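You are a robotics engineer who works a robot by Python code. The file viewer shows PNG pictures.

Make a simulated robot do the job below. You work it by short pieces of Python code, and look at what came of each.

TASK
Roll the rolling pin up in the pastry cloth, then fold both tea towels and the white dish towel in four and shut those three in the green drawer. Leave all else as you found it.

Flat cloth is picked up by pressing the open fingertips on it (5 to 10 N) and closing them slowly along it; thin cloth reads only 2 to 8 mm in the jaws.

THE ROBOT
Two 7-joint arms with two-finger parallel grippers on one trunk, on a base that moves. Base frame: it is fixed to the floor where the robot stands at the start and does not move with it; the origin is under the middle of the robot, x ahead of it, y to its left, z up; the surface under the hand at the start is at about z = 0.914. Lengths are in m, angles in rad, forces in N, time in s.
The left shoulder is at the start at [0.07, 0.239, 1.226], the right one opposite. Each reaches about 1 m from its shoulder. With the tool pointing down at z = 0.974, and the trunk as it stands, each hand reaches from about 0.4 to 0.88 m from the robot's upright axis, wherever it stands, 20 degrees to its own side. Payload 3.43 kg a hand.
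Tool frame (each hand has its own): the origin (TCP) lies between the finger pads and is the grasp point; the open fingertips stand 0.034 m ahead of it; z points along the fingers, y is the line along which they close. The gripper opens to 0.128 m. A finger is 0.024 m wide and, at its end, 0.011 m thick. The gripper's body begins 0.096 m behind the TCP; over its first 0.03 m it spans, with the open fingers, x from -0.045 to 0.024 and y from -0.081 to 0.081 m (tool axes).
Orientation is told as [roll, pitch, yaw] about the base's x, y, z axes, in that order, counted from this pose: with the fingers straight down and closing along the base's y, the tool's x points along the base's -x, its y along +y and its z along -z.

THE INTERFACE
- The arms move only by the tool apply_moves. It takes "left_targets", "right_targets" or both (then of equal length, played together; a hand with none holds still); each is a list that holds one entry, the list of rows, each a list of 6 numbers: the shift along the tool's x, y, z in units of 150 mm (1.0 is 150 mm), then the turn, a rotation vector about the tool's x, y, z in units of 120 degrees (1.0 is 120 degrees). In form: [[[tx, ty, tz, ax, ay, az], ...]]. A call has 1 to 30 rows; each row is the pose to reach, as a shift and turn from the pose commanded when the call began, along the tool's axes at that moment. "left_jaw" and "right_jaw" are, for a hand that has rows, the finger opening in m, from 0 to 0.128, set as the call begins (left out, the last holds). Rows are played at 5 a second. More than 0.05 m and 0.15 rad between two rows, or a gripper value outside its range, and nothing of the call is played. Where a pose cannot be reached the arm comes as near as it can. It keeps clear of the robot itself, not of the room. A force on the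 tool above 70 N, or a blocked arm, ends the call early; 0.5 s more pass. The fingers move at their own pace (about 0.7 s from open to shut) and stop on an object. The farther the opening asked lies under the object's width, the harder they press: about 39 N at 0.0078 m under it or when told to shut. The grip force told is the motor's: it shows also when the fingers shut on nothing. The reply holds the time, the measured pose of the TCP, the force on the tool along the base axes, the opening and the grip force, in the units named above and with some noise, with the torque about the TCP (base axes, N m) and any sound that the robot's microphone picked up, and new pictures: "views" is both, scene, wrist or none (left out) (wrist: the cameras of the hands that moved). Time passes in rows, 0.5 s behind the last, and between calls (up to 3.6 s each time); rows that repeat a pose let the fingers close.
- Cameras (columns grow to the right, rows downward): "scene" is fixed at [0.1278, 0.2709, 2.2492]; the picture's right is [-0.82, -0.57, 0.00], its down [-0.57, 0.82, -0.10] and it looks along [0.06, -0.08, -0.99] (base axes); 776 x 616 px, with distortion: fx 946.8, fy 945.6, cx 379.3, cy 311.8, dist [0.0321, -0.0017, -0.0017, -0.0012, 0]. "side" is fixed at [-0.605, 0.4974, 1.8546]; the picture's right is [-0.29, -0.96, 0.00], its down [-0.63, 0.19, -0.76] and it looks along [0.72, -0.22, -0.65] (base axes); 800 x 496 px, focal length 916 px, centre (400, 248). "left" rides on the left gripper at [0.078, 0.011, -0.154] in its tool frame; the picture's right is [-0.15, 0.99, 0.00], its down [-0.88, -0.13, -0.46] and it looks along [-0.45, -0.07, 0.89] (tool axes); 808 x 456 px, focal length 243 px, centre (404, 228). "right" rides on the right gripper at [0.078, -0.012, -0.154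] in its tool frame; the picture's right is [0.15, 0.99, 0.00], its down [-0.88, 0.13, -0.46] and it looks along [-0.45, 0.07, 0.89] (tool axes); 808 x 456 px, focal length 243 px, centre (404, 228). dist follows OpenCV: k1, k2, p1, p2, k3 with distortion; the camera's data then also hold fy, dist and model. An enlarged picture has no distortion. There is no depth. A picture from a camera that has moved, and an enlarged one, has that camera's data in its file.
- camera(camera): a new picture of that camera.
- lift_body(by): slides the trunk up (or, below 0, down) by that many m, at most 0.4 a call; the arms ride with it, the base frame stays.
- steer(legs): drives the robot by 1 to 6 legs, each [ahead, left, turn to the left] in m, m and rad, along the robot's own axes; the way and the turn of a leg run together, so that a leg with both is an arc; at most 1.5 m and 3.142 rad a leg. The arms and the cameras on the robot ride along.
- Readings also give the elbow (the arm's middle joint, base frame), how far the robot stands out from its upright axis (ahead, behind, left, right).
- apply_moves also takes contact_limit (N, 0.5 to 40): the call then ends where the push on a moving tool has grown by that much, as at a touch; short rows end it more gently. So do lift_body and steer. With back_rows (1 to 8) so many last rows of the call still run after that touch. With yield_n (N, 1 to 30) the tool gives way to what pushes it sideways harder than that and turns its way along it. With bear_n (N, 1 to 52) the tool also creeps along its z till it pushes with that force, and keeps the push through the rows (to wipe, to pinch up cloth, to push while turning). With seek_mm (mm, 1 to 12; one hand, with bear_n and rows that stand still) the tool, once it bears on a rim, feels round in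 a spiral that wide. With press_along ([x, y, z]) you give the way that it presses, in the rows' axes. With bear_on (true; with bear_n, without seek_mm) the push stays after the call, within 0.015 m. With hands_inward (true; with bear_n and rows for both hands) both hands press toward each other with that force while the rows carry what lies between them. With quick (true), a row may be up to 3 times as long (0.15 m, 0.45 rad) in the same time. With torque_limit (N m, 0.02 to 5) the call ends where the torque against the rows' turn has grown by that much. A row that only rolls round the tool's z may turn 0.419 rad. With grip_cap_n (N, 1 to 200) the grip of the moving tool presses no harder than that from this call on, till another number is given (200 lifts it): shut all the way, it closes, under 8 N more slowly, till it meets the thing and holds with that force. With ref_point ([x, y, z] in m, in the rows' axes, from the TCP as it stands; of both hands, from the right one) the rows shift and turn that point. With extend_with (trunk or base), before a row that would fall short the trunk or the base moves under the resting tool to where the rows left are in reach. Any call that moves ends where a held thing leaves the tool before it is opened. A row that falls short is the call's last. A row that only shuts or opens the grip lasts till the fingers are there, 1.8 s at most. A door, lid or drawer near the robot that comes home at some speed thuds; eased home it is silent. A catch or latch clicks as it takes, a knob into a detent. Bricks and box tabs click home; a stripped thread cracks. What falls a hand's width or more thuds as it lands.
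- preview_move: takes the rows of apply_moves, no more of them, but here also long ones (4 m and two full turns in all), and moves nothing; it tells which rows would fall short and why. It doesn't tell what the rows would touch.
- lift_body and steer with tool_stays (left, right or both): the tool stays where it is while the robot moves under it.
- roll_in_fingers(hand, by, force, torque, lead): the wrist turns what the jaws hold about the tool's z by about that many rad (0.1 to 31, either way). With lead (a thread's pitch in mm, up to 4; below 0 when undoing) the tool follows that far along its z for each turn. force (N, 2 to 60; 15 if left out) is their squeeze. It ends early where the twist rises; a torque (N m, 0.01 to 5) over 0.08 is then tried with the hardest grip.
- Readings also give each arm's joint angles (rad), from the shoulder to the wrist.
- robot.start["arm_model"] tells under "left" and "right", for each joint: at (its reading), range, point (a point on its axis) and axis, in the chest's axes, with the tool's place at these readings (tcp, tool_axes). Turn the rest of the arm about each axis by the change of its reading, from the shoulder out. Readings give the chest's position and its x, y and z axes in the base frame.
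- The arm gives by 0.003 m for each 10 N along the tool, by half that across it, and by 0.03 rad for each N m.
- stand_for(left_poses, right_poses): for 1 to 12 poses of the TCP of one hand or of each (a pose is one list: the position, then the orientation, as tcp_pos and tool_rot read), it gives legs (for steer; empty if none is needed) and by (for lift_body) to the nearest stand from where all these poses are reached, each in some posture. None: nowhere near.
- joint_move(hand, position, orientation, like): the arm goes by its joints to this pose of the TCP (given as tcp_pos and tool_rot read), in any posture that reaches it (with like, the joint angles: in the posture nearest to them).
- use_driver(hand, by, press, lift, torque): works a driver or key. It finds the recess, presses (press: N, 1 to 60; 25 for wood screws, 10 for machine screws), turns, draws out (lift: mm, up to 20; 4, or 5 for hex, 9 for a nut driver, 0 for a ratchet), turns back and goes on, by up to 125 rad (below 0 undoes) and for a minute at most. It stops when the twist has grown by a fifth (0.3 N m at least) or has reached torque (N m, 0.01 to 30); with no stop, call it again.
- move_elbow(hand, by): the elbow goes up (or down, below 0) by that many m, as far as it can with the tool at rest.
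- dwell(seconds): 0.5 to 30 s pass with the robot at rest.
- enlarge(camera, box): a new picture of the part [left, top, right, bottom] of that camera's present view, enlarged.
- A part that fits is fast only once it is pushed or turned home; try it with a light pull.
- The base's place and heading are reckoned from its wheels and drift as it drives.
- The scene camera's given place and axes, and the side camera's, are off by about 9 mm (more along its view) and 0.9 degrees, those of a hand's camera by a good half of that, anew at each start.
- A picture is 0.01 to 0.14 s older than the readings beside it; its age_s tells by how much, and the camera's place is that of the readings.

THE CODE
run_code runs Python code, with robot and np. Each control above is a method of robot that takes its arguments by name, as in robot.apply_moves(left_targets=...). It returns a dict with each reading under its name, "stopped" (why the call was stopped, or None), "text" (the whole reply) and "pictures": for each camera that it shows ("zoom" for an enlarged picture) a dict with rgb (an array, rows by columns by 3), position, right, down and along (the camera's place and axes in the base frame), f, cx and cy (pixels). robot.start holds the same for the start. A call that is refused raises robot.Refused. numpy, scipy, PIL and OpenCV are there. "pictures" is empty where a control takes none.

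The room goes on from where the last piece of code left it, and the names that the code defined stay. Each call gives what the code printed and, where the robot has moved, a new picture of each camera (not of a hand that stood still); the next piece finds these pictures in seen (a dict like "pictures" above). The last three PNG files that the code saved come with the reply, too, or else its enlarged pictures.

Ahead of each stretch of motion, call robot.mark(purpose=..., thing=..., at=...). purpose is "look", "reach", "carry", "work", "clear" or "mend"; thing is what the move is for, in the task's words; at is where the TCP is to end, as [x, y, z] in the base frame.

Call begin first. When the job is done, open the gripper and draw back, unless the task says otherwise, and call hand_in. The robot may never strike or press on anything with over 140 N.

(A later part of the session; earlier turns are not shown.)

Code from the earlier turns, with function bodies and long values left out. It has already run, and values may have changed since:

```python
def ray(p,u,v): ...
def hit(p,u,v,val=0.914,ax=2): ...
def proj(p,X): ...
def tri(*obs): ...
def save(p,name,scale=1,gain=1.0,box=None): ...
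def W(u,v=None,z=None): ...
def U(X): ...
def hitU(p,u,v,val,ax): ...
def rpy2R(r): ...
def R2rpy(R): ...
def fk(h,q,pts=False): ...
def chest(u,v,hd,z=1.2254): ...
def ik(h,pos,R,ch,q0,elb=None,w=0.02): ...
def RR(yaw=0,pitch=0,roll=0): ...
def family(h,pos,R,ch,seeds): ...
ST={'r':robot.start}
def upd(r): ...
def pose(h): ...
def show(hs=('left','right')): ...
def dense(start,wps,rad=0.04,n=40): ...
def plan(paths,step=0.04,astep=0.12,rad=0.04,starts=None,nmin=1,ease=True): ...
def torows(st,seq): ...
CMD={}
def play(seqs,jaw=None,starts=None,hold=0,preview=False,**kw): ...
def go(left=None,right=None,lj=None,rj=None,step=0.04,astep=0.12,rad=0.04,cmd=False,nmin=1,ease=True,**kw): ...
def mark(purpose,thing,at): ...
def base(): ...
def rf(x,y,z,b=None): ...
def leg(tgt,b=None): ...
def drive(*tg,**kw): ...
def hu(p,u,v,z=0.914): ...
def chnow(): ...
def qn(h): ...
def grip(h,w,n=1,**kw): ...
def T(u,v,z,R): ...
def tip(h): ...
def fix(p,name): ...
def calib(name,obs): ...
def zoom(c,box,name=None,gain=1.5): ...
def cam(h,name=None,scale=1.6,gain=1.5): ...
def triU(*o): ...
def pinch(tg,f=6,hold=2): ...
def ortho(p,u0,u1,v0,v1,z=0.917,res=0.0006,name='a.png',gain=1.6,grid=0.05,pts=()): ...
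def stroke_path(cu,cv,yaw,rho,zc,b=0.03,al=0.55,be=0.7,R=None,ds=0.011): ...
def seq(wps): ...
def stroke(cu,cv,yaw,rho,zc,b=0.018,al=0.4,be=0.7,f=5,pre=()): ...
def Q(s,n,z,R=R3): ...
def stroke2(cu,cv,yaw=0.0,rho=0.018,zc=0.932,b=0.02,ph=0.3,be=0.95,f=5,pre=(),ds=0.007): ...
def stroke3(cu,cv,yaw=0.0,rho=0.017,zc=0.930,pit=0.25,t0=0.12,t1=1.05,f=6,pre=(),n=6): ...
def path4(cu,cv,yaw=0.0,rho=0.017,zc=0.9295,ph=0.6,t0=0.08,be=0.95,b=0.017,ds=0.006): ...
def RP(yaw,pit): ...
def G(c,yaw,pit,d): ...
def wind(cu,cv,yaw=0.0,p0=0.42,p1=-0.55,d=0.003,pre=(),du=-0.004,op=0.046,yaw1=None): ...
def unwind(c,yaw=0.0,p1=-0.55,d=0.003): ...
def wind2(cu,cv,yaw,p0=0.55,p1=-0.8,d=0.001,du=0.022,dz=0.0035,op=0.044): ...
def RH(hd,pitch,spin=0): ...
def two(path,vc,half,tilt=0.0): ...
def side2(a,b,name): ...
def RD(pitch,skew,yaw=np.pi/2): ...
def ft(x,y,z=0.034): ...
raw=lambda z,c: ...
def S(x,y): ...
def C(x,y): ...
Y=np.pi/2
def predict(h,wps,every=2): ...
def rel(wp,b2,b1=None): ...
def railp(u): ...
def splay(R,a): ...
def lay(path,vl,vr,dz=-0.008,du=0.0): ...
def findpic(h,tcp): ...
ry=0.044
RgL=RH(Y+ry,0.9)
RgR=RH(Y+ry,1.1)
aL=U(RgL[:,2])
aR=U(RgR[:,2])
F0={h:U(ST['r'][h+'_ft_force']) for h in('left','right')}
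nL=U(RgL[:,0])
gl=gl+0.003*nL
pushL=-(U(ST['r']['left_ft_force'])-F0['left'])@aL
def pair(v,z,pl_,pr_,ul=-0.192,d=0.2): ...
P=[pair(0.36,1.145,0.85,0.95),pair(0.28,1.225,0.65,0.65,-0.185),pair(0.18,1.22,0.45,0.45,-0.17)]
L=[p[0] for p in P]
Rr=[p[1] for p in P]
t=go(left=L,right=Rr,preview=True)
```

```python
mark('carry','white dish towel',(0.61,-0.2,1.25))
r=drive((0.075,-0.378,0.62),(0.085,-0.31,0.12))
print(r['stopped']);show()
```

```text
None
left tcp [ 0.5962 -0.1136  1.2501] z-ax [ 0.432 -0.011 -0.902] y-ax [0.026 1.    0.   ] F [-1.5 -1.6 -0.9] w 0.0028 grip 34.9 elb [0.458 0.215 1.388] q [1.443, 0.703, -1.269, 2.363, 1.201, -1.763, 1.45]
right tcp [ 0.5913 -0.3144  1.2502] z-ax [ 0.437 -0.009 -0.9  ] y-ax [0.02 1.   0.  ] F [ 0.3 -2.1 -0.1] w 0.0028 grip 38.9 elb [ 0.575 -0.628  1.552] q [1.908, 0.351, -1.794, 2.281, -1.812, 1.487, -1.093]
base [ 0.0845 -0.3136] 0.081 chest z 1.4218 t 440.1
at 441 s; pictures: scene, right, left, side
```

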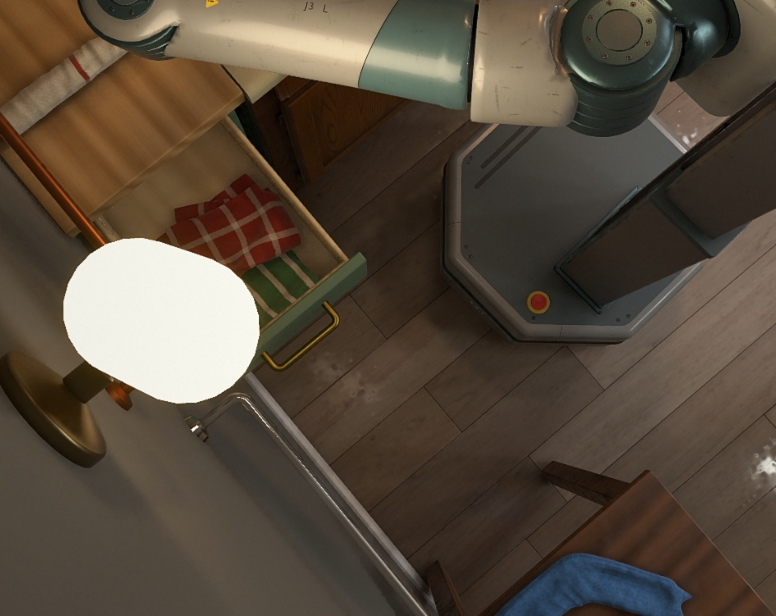

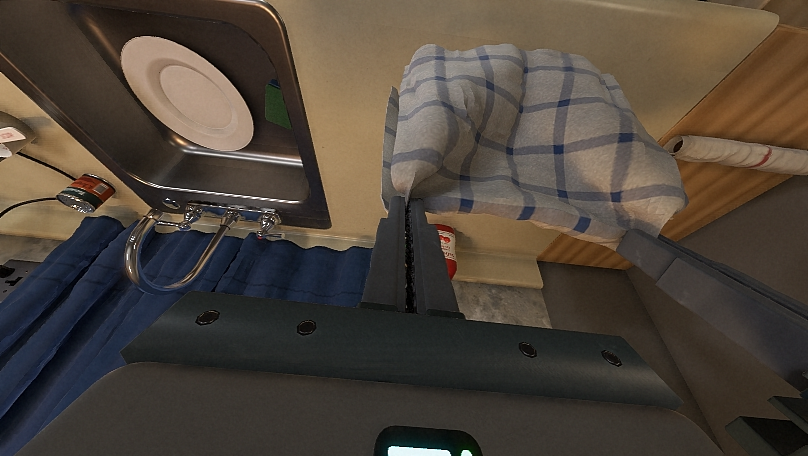

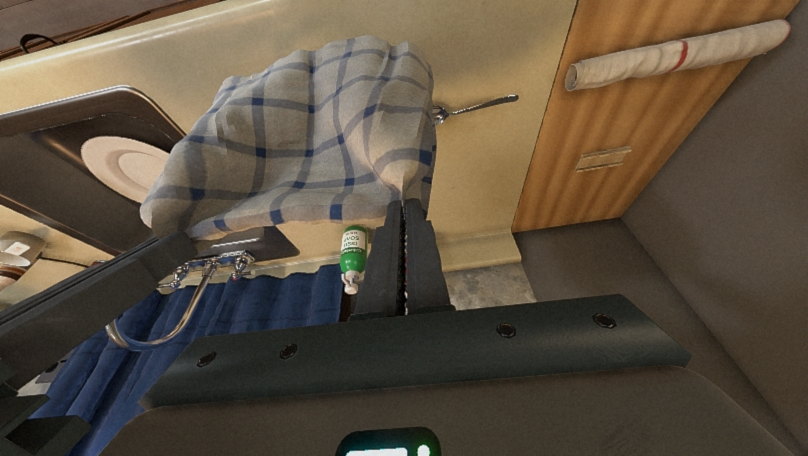

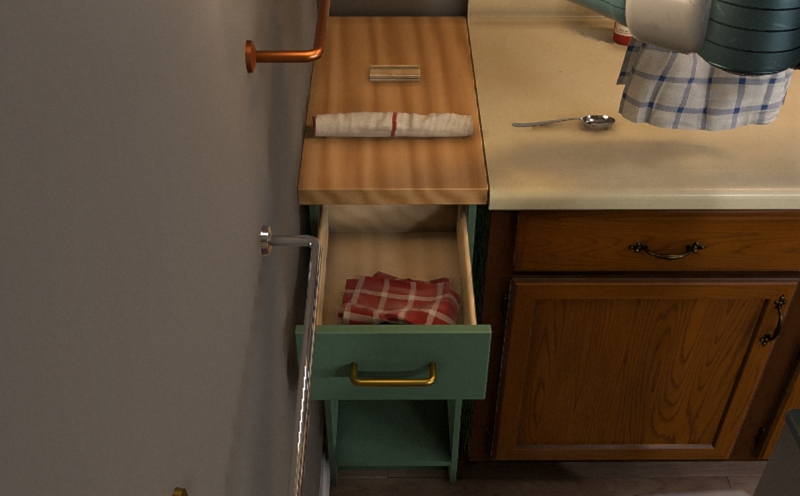

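```python
pl=seen['left'];pr=seen['right'];pd=seen['side']
ortho(pl,0.4,1.15,-0.6,0.5,0.914,0.001,'a.png',0.1)
ortho(pr,0.4,1.15,-0.7,0.3,0.914,0.001,'b.png',0.1)
zoom('side',[560,0,800,180],'c.png',1.2)
```

```text
at 443 s; pictures: a.png, b.png, c.png
```

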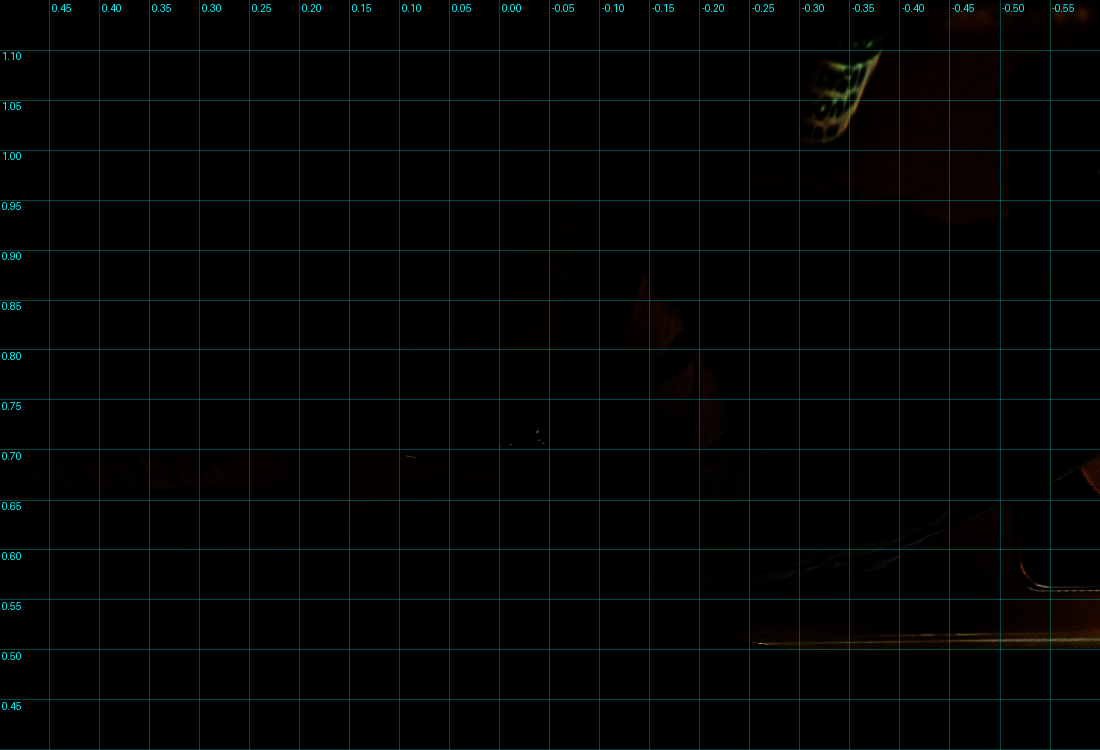

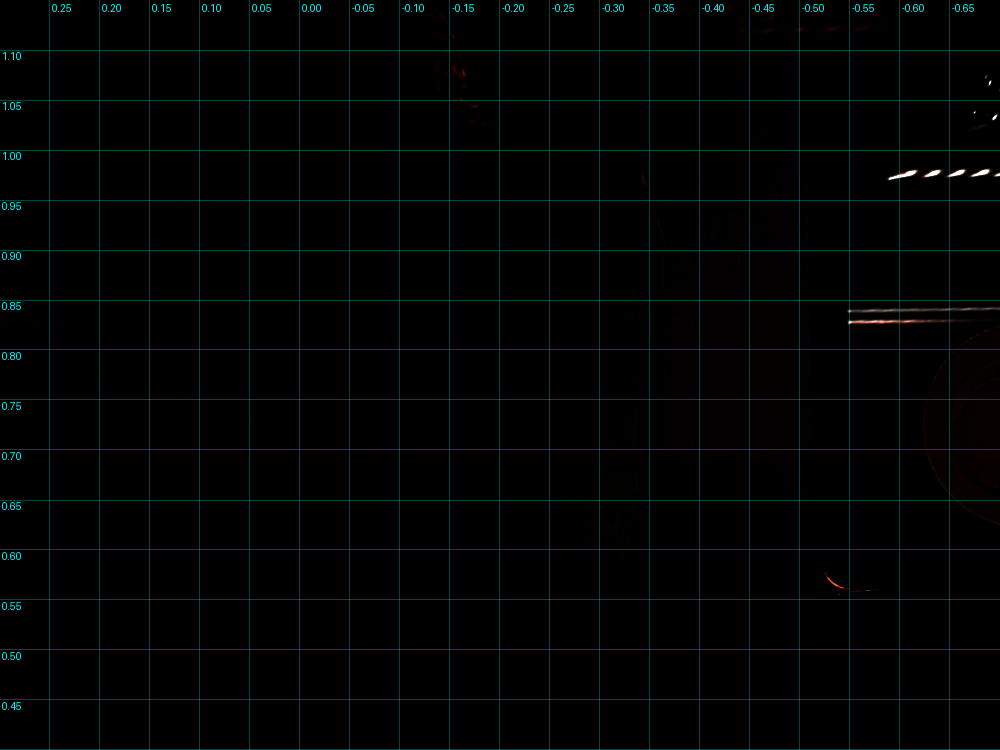

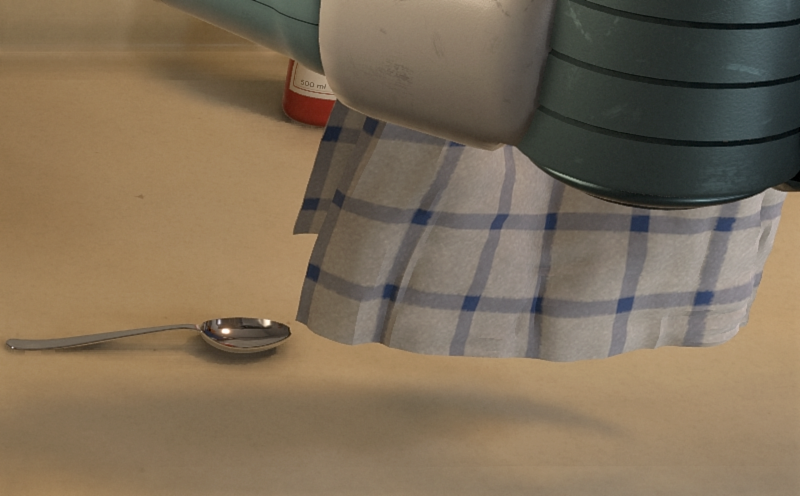

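```python
ortho(pl,0.4,1.15,-0.6,0.5,0.914,0.001,'a.png',1.4)
ortho(pr,0.4,1.15,-0.7,0.3,0.914,0.001,'b.png',1.4)
# hem points
print(triU((pl,385,37),(pr,520,47)))
print(triU((pl,228,77),(pr,422,46)))
print(triU((pl,415,43),(pr,618,80)))
```

```text
(array([ 0.5993, -0.1199,  0.7837]), [0.0051, 0.0051])
(array([ 0.5542, -0.3133,  1.0064]), [0.0004, 0.0004])
(array([ 0.5533, -0.0787,  1.0266]), [0.0019, 0.0019])
at 443 s; pictures: a.png, b.png
```

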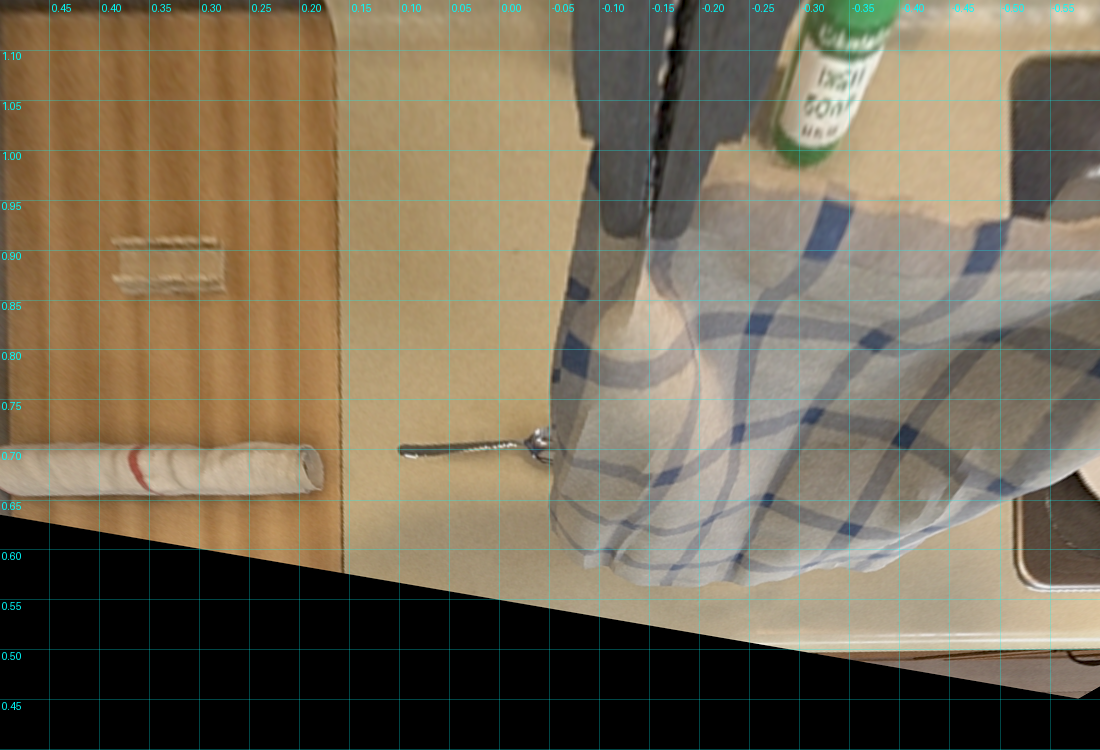

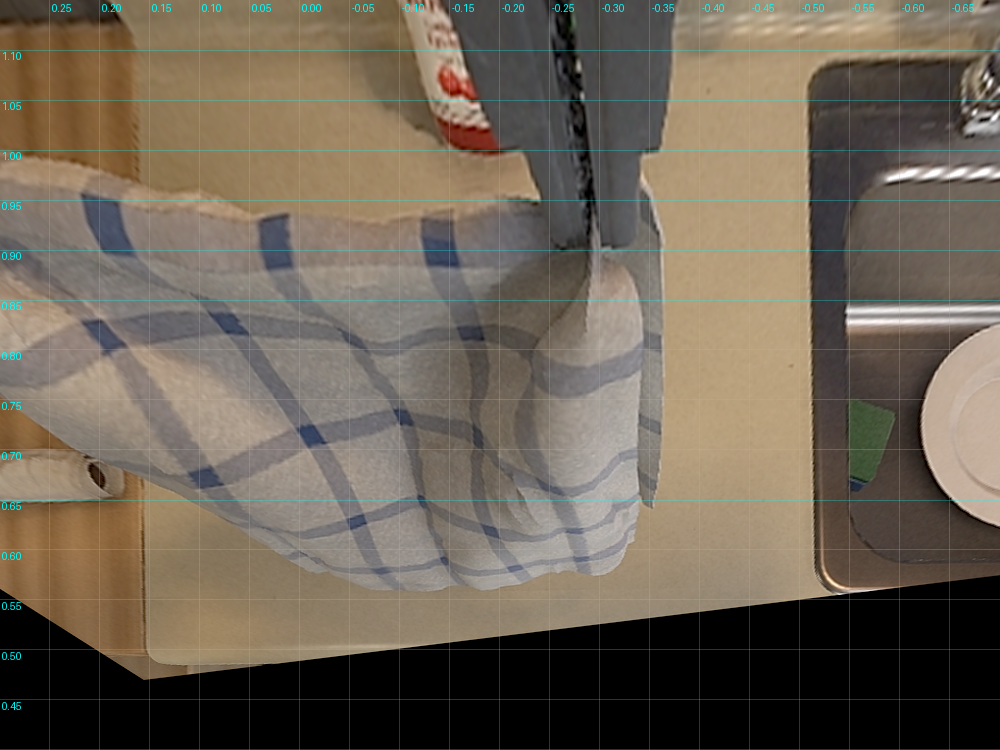

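```python
def layw(path,vl,vr):
    return [T(u,vl,z,RH(0,p)) for u,z,p,q in path],[T(u,vr,z,RH(0,q)) for u,z,p,q in path]
L0,R0_=layw([(0.76,1.21,0.48,0.48)],-0.165,-0.368)
P=[(0.89,1.165,0.5,0.5),(0.83,1.118,0.52,0.52),(0.735,1.04,0.6,0.6),(0.645,0.965,0.72,0.72),(0.60,0.93,0.8,0.8)]
L1,R1=layw(P,-0.2,-0.405)
print(go(left=L0+L1,right=R0_+R1,preview=True))
predict('left',L0+L1,3);predict('right',R0_+R1,3)
print(robot.start['arm_model']['right'])
```

```text
right hand would fall short: row 18 (row 18: joint 3, 5 at its end (1 is at the shoulder); short by 0.011 m and 0.017 rad; another posture of the arm reaches the last pose; with extend_with the robot looks for a place from which the rows are in reach)
0 tip [ 0.63 -0.12  1.22] elb [0.46 0.21 1.39] wr [ 0.51 -0.12  1.46] [ 1.44  0.69 -1.28  2.31  1.18 -1.74  1.42] 0.0 0.0
3 tip [ 0.71 -0.15  1.21] elb [0.49 0.17 1.38] wr [ 0.59 -0.15  1.45] [ 1.44  0.57 -1.31  2.04  1.1  -1.67  1.29] 0.0 0.0
6 tip [ 0.79 -0.17  1.2 ] elb [0.52 0.12 1.38] wr [ 0.67 -0.17  1.44] [ 1.44  0.45 -1.34  1.75  1.03 -1.57  1.16] 0.0 0.0
9 tip [ 0.87 -0.2   1.16] elb [0.54 0.07 1.36] wr [ 0.74 -0.2   1.4 ] [ 1.42  0.31 -1.37  1.43  0.98 -1.43  1.01] 0.0 0.0
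12 tip [ 0.81 -0.2   1.1 ] elb [0.52 0.1  1.32] wr [ 0.68 -0.2   1.34] [ 1.31  0.39 -1.43  1.68  0.84 -1.44  1.2 ] 0.0 0.0
15 tip [ 0.74 -0.2   1.05] elb [0.49 0.12 1.28] wr [ 0.59 -0.2   1.27] [ 1.19  0.45 -1.5   1.91  0.64 -1.47  1.38] 0.0 0.0
18 tip [ 0.68 -0.2   0.99] elb [0.46 0.13 1.22] wr [ 0.51 -0.2   1.2 ] [ 1.05  0.49 -1.6   2.07  0.36 -1.52  1.53] 0.0 0.0
21 tip [ 0.61 -0.2   0.94] elb [0.42 0.14 1.17] wr [ 0.42 -0.2   1.13] [ 0.88  0.5  -1.73  2.15  0.02 -1.58  1.65] 0.0 0.0
22 tip [ 0.6  -0.2   0.93] elb [0.41 0.14 1.16] wr [ 0.41 -0.2   1.12] [ 0.86  0.5  -1.75  2.15 -0.04 -1.59  1.67] 0.0 0.0
0 tip [ 0.62 -0.32  1.22] elb [ 0.57 -0.64  1.55] wr [ 0.5  -0.32  1.46] [ 1.9   0.37 -1.81  2.24 -1.82  1.47 -1.15] 0.0 0.0
3 tip [ 0.7  -0.35  1.21] elb [ 0.57 -0.68  1.53] wr [ 0.58 -0.35  1.45] [ 1.87  0.47 -1.85  2.08 -1.87  1.38 -1.4 ] 0.0 0.0
6 tip [ 0.78 -0.37  1.2 ] elb [ 0.57 -0.69  1.51] wr [ 0.66 -0.37  1.44] [ 1.83  0.51 -1.88  1.87 -1.9   1.28 -1.62] 0.0 0.0
9 tip [ 0.86 -0.4   1.17] elb [ 0.57 -0.69  1.49] wr [ 0.73 -0.4   1.41] [ 1.76  0.49 -1.9   1.62 -1.91  1.17 -1.82] 0.0 0.0
12 tip [ 0.83 -0.41  1.12] elb [ 0.57 -0.7   1.45] wr [ 0.69 -0.4   1.35] [ 1.69  0.53 -1.94  1.76 -2.08  1.15 -1.65] 0.0 0.0
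15 tip [ 0.76 -0.4   1.06] elb [ 0.57 -0.71  1.42] wr [ 0.61 -0.4   1.29] [ 1.59  0.56 -1.98  1.98 -2.34  1.23 -1.4 ] 0.0 0.0
18 tip [ 0.7  -0.4   1.01] elb [ 0.56 -0.71  1.36] wr [ 0.53 -0.4   1.22] [ 1.45  0.55 -2.04  2.14 -2.62  1.38 -1.18] 0.0 0.0
21 tip [ 0.63 -0.4   0.96] elb [ 0.58 -0.66  1.34] wr [ 0.45 -0.4   1.15] [ 1.41  0.41 -2.32  2.21 -2.86  1.52 -0.84] 0.0 0.0
23 tip [ 0.6  -0.4   0.93] elb [ 0.6  -0.57  1.34] wr [ 0.41 -0.4   1.12] [ 1.45  0.19 -2.57  2.22 -2.86  1.6  -0.51] 0.003 0.021
{'at': [1.91515, 0.05271, -1.5125, 1.43955, -1.23988, 1.68581, -1.72543], 'range': [[-1.15192, 2.96706], [-0.40143, 2.56563], [-2.56563, 2.56563], [0.03491, 2.51327], [-2.86234, 2.86234], [-2.00713, 2.00713], [-3.00197, 3.00197]], 'point': [[0.0654, -0.1644, 0.0005], [0.0654, -0.2406, 0.0004], [0.1861, -0.2474, 0.0441], [0.4685, -0.2307, 0.1487], [0.5152, -0.131, 0.172], [0.55, 0.0936, 0.1989], [0.5504, 0.0937, 0.1439]], 'axis': [[0.0, -1.0, -0.0009], [0.341, 0.0009, -0.9401], [0.9387, -0.053, 0.3405], [-0.3433, -0.059, 0.9374], [0.1522, 0.9813, 0.1175], [-0.9881, 0.1539, -0.0055], [0.0059, 0.0018, -1.0]], 'slides': [False, False, False, False, False, False, False], 'tcp': [0.5514, 0.094, -0.0371], 'tool_axes': [[-1.0, -0.0002, -0.0059], [-0.0002, 1.0, 0.0018], [0.0059, 0.0018, -1.0]]}
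at 443 s; pictures: scene, side
```

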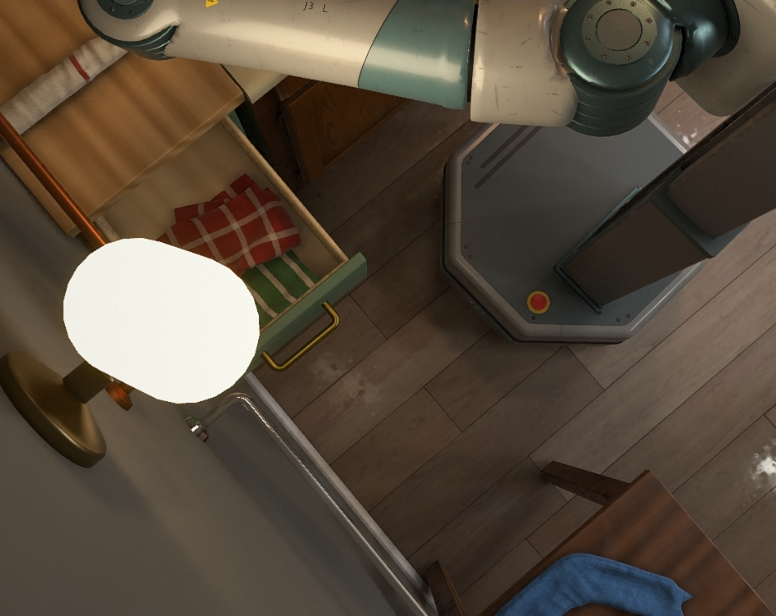

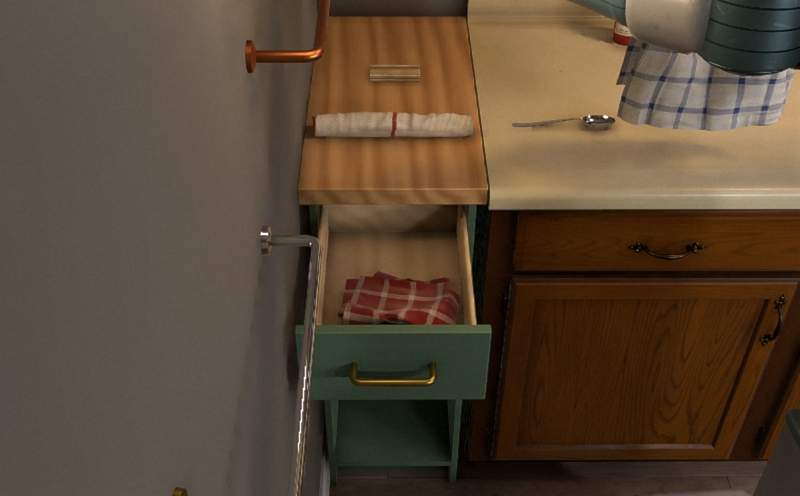

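```python
for q in (0.65,0.6,0.55,0.5):
    P=[(0.89,1.165,0.5,0.48),(0.835,1.118,0.52,0.5),(0.74,1.04,0.58,min(q,0.52)),(0.65,0.965,0.66,min(q,0.58)),(0.605,0.93,0.72,q)]
    L1,R1=layw(P,-0.2,-0.405)
    print(q,go(left=L0+L1,right=R0_+R1,preview=True))
```

```text
0.65 every row is in reach
0.6 every row is in reach
0.55 every row is in reach
0.5 every row is in reach
at 443 s; pictures: scene, side
```

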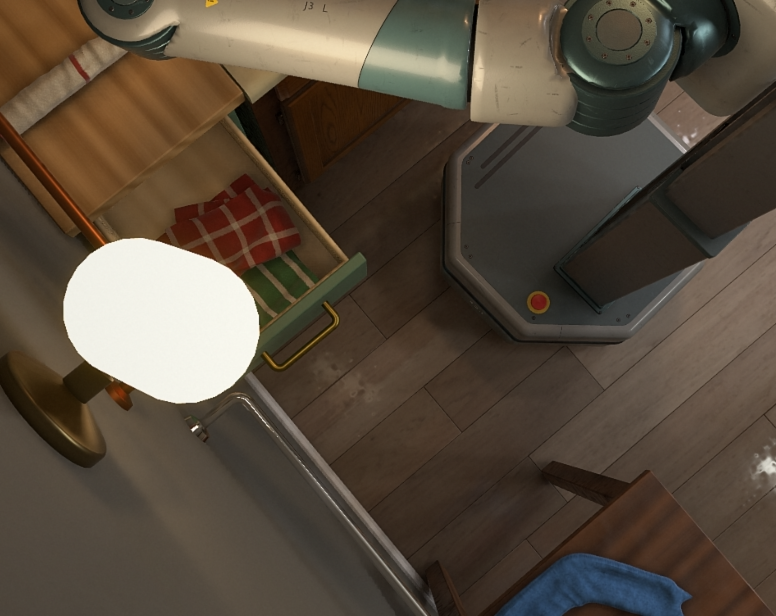

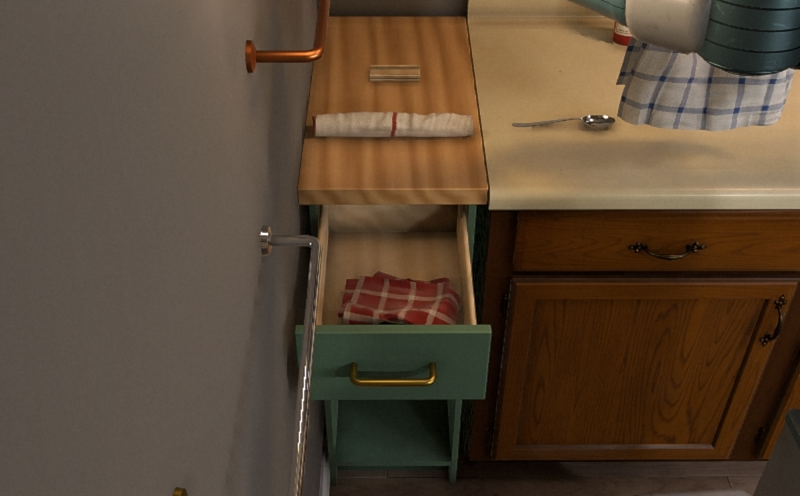

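```python
q=0.6
P=[(0.885,1.165,0.5,0.48),(0.835,1.118,0.52,0.5),(0.74,1.04,0.58,0.52),(0.65,0.965,0.66,0.57),(0.605,0.93,0.72,q)]
L1,R1=layw(P,-0.2,-0.405)
mark('work','white dish towel',(0.585,-0.3,0.957))
r=go(left=L0+L1,right=R0_+R1,step=0.028,rad=0.03)
print(r['stopped']);show()
```

```text
None
left tcp [ 0.5837 -0.2004  0.9553] z-ax [ 0.656  0.003 -0.754] y-ax [-0.003  1.     0.002] F [-2.3 -2.4  0.4] w 0.0028 grip 34.9 elb [0.421 0.135 1.172] q [0.89, 0.497, -1.716, 2.147, 0.096, -1.581, 1.646]
right tcp [ 0.5871 -0.4054  0.958 ] z-ax [ 0.566  0.001 -0.824] y-ax [-0.001  1.     0.   ] F [ 0.5 -1.8  2.7] w 0.0028 grip 39.1 elb [ 0.553 -0.697  1.29 ] q [1.269, 0.511, -2.131, 2.218, -2.794, 1.503, -1.033]
base [ 0.0846 -0.3136] 0.081 chest z 1.4216 t 449.0
  > left joints allow a turn about the tool's z of: [5.411, -2.793]
  > right joints allow a turn about the tool's z of: [4.363, -2.443]
at 449 s; pictures: scene, right, left, side
```

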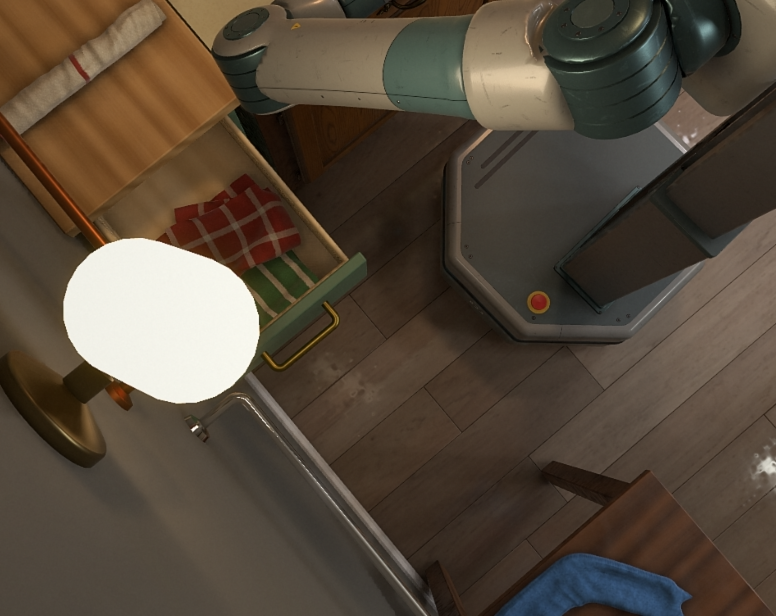

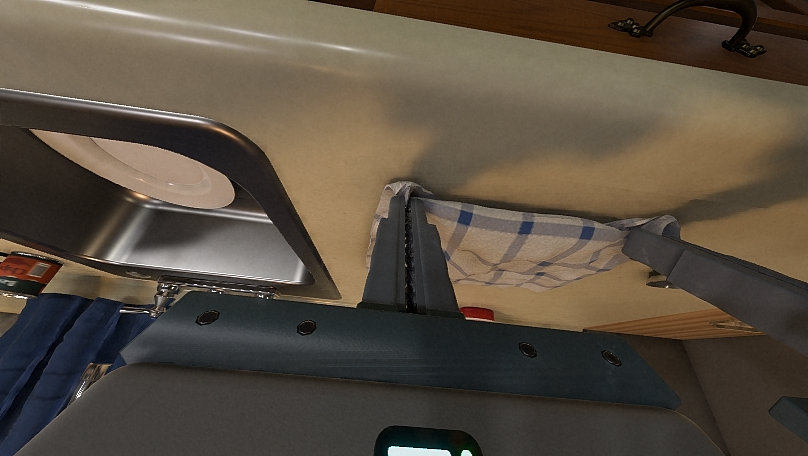

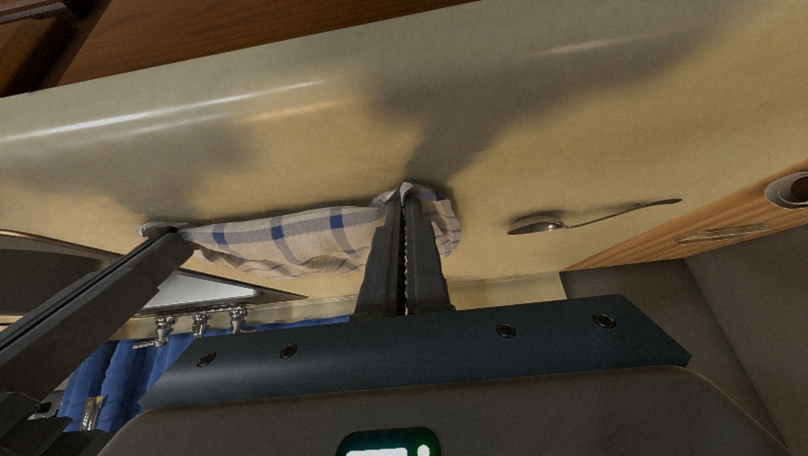

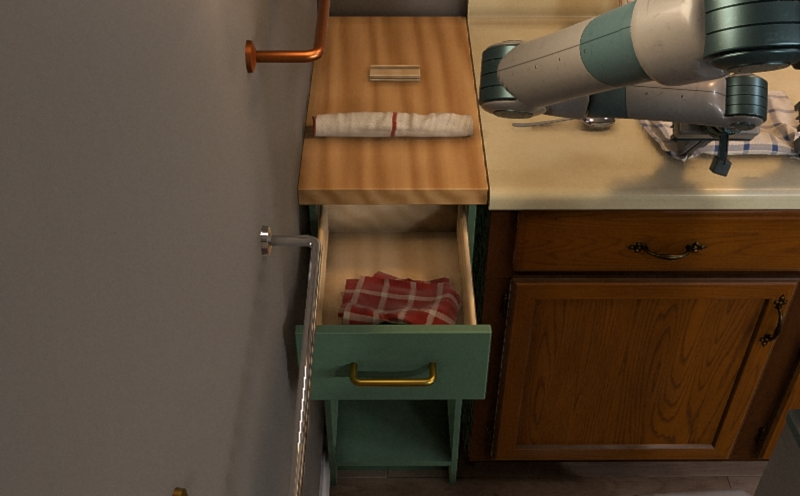

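```python
mark('clear','white dish towel',(0.56,-0.3,1.02))
st={h:CMD[h] for h in('left','right')}
r=play({h:[st[h]]*2 for h in st},{'left':0.03,'right':0.03},st,grip_cap_n=200)
show()
Lw=[T(0.572,-0.2,0.975,RH(0,0.66)),T(0.59,-0.13,1.04,RH(0,0.45)),T(0.66,0.03,1.05,RH(0,0.15))]
Rw=[T(0.578,-0.405,0.975,RH(0,0.55)),T(0.6,-0.38,1.04,RH(0,0.35)),T(0.69,-0.24,1.06,RH(0,0.05))]
print(go(left=Lw,right=Rw,preview=True))
predict('left',Lw,4)
```

```text
left tcp [ 0.5832 -0.2004  0.9554] z-ax [ 0.655  0.004 -0.756] y-ax [-0.005  1.     0.002] F [-2.4 -1.7 -0.1] w 0.0296 grip 0.0 elb [0.421 0.135 1.172] q [0.89, 0.497, -1.716, 2.149, 0.098, -1.583, 1.646]
right tcp [ 0.5866 -0.4055  0.9571] z-ax [ 0.565  0.001 -0.825] y-ax [-0.001  1.     0.   ] F [ 0.  -2.1  1.2] w 0.0296 grip 0.1 elb [ 0.552 -0.698  1.29 ] q [1.267, 0.511, -2.133, 2.217, -2.796, 1.501, -1.033]
base [ 0.0845 -0.3135] 0.081 chest z 1.4215 t 449.9
  > left joints allow a turn about the tool's z of: [5.411, -2.793]
  > right joints allow a turn about the tool's z of: [4.363, -2.443]
every row is in reach
0 tip [ 0.6  -0.2   0.94] elb [0.42 0.14 1.18] wr [ 0.42 -0.2   1.15] [ 0.9   0.5  -1.71  2.18  0.13 -1.61  1.64] 0.0 0.0
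4 tip [ 0.59 -0.14  1.03] elb [0.43 0.2  1.25] wr [ 0.46 -0.14  1.27] [ 1.07  0.66 -1.52  2.34  0.63 -1.64  1.53] 0.0 0.0
8 tip [ 0.63 -0.04  1.05] elb [0.39 0.26 1.31] wr [ 0.56 -0.04  1.31] [ 1.18  0.86 -1.41  2.12  1.03 -1.47  1.17] 0.0 0.0
11 tip [0.66 0.03 1.05] elb [0.38 0.27 1.33] wr [0.62 0.03 1.32] [ 1.23  0.9  -1.39  1.9   1.23 -1.46  0.9 ] 0.0 0.0
at 450 s; pictures: scene, right, left, side
```

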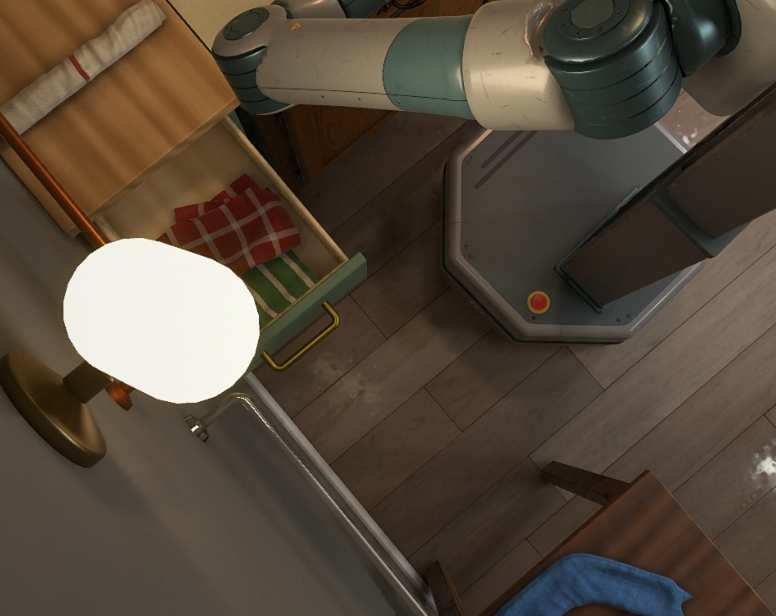

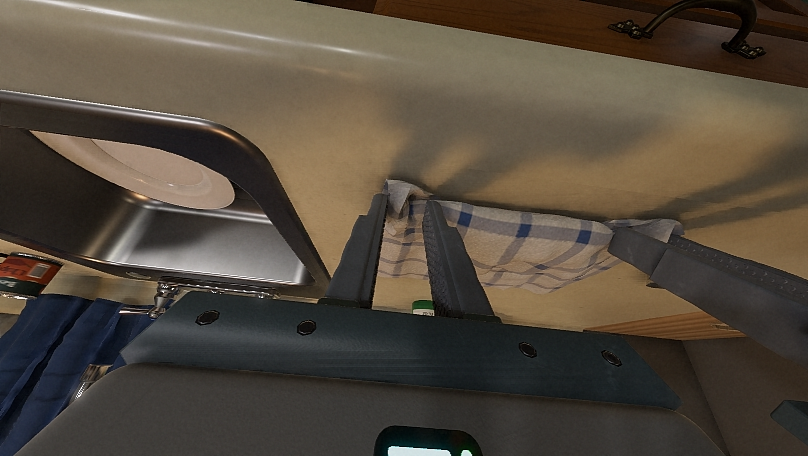

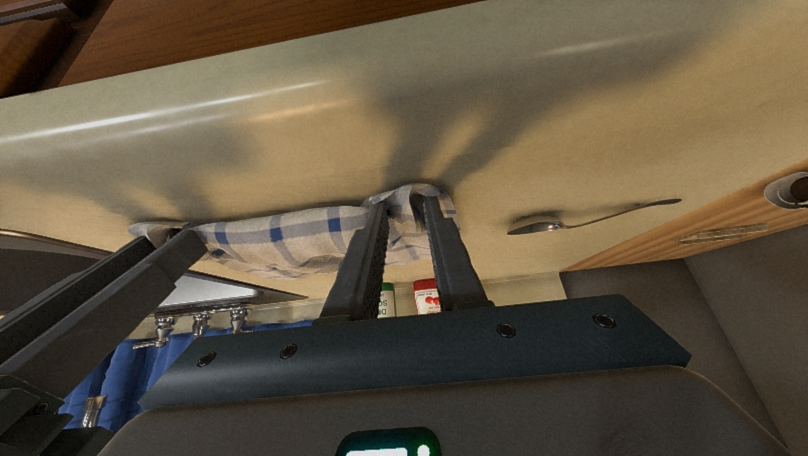

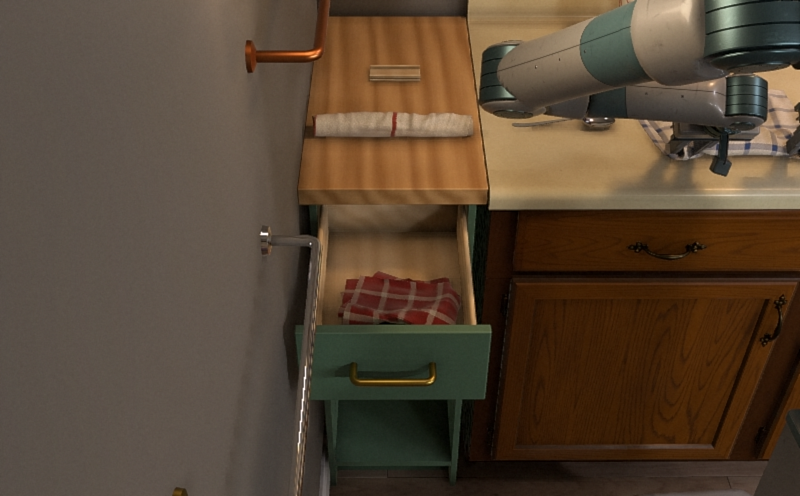

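```python
Lw=[T(0.572,-0.2,0.975,RH(0,0.66)),T(0.59,-0.13,1.04,RH(0,0.45)),T(0.67,0.015,1.04,RH(0,0.2))]
Rw=[T(0.578,-0.405,0.975,RH(0,0.55)),T(0.6,-0.38,1.04,RH(0,0.35)),T(0.69,-0.25,1.06,RH(0,0.05))]
mark('reach','white dish towel',(0.69,-0.25,1.094))
r=go(left=Lw,right=Rw,cmd=True,lj=0.044,rj=0.042)
show()
pr=cam('right','r.png') ;pl=cam('left','l.png')
print(type(pr))
```

```text
left tcp [0.6642 0.0154 1.0729] z-ax [ 0.201  0.003 -0.98 ] y-ax [-0.004  1.     0.002] F [-1.3 -1.2 -0.5] w 0.0436 grip 0.0 elb [0.39  0.267 1.326] q [1.225, 0.883, -1.417, 1.927, 1.155, -1.421, 0.969]
right tcp [ 0.6891 -0.2491  1.093 ] z-ax [ 0.051  0.002 -0.999] y-ax [-0.002  1.     0.002] F [-0.4 -0.2  0.1] w 0.0416 grip 0.1 elb [ 0.602 -0.575  1.399] q [1.531, 0.234, -1.761, 1.6, -1.67, 1.365, -1.676]
base [ 0.0845 -0.3135] 0.081 chest z 1.4218 t 452.8
  > left joints allow a turn about the tool's z of: [4.014, -2.094]
  > right joints allow a turn about the tool's z of: [4.712, -1.222]
<class 'dict'>
at 453 s; pictures: scene, right, left, side, r.png, l.png
```

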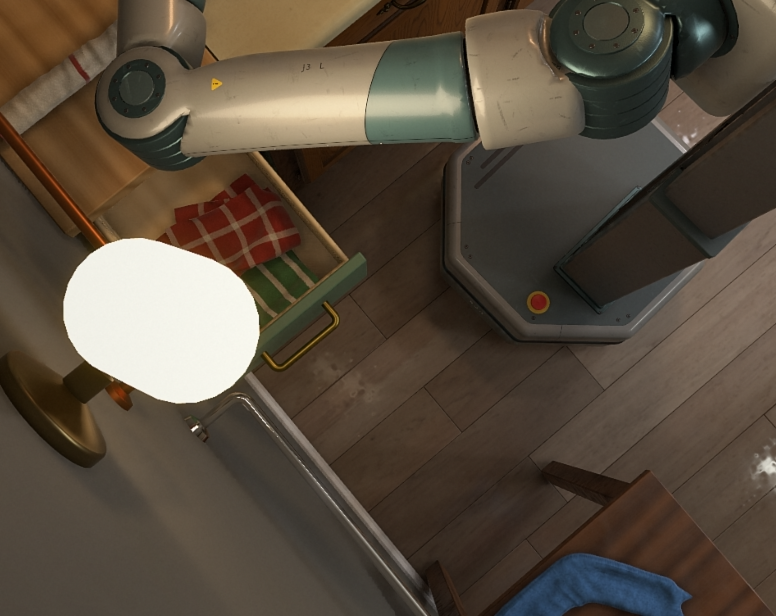

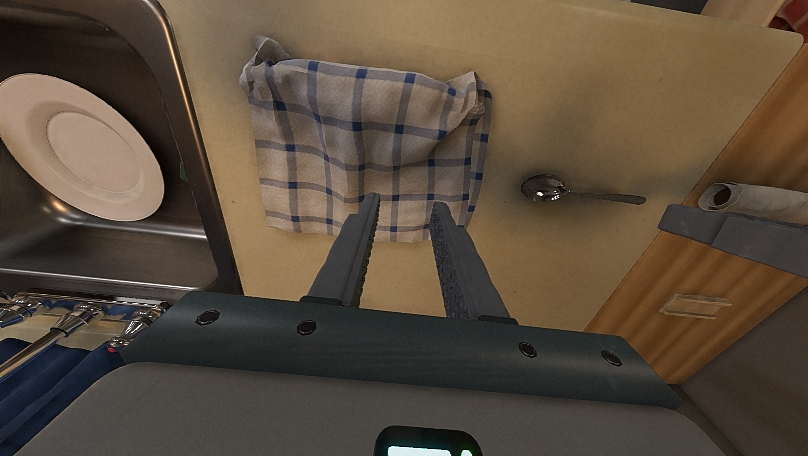

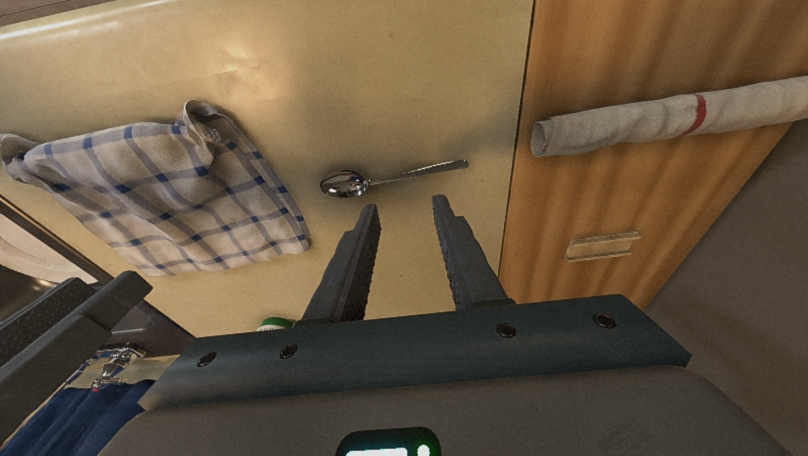

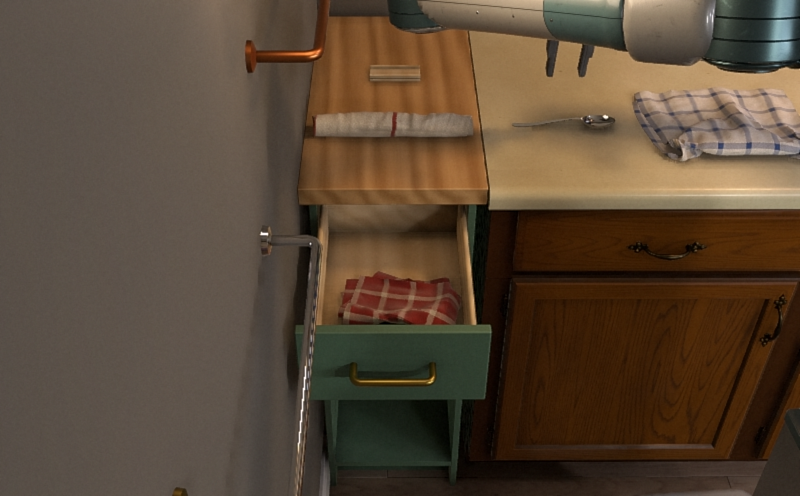

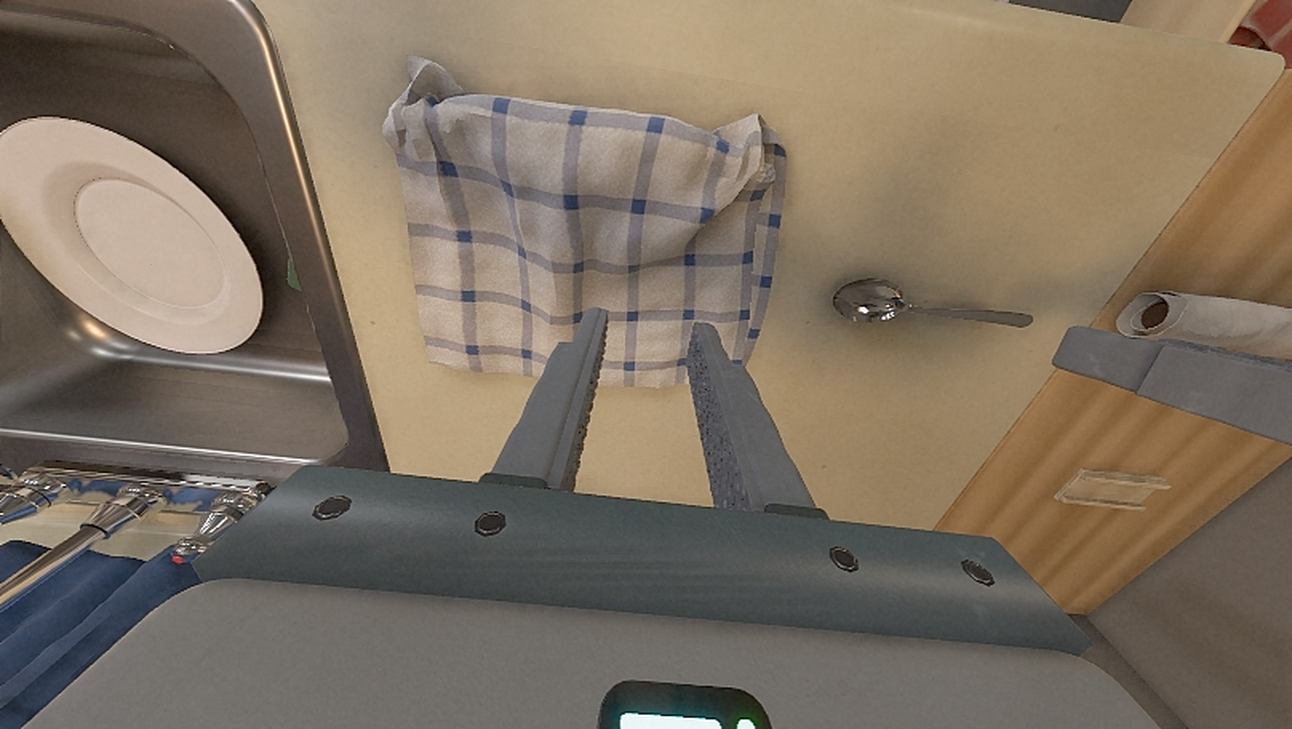

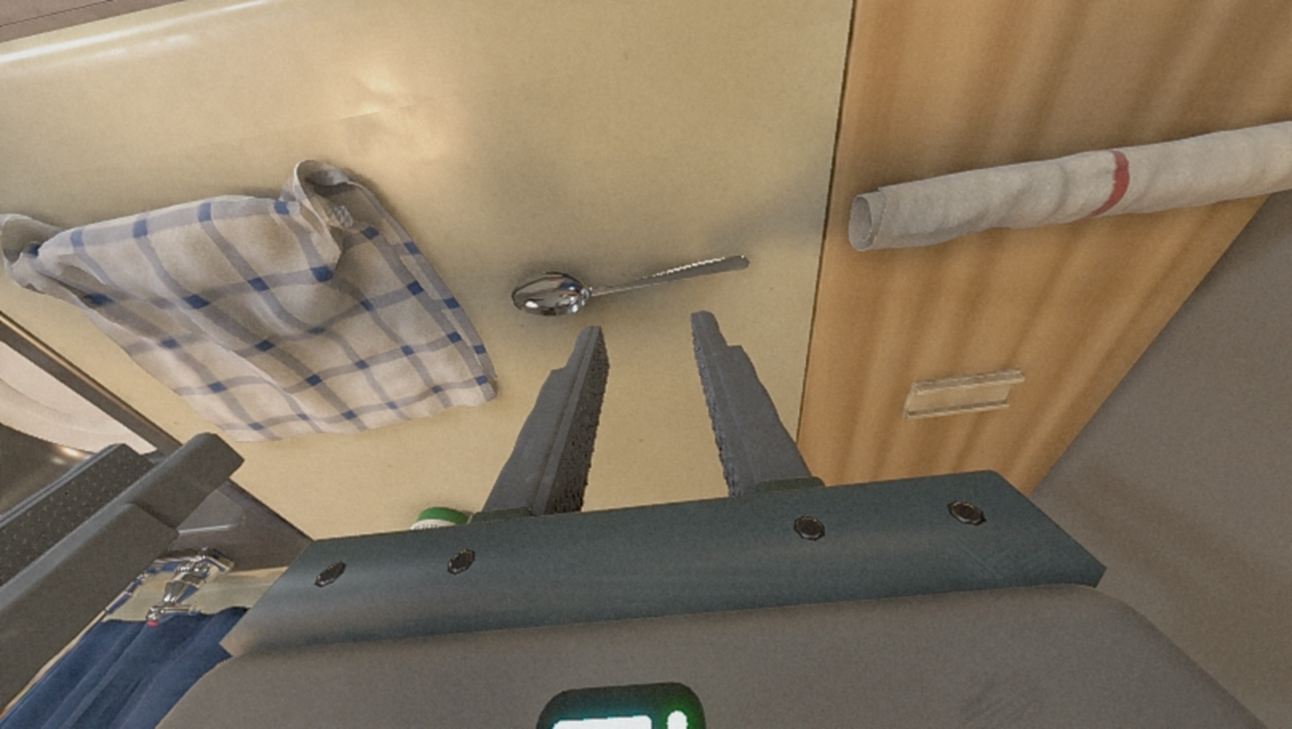

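```python
zr=zoom('right',[220,20,540,260]);zl=zoom('left',[0,70,340,300])
ortho(zr,0.55,0.87,-0.48,-0.1,0.918,0.0004,'a.png',1.4)
ortho(zl,0.55,0.87,-0.48,-0.1,0.918,0.0004,'b.png',1.4)
zoom('side',[620,70,800,180],'c.png',1.2)
```

```text
at 453 s; pictures: a.png, b.png, c.png
```

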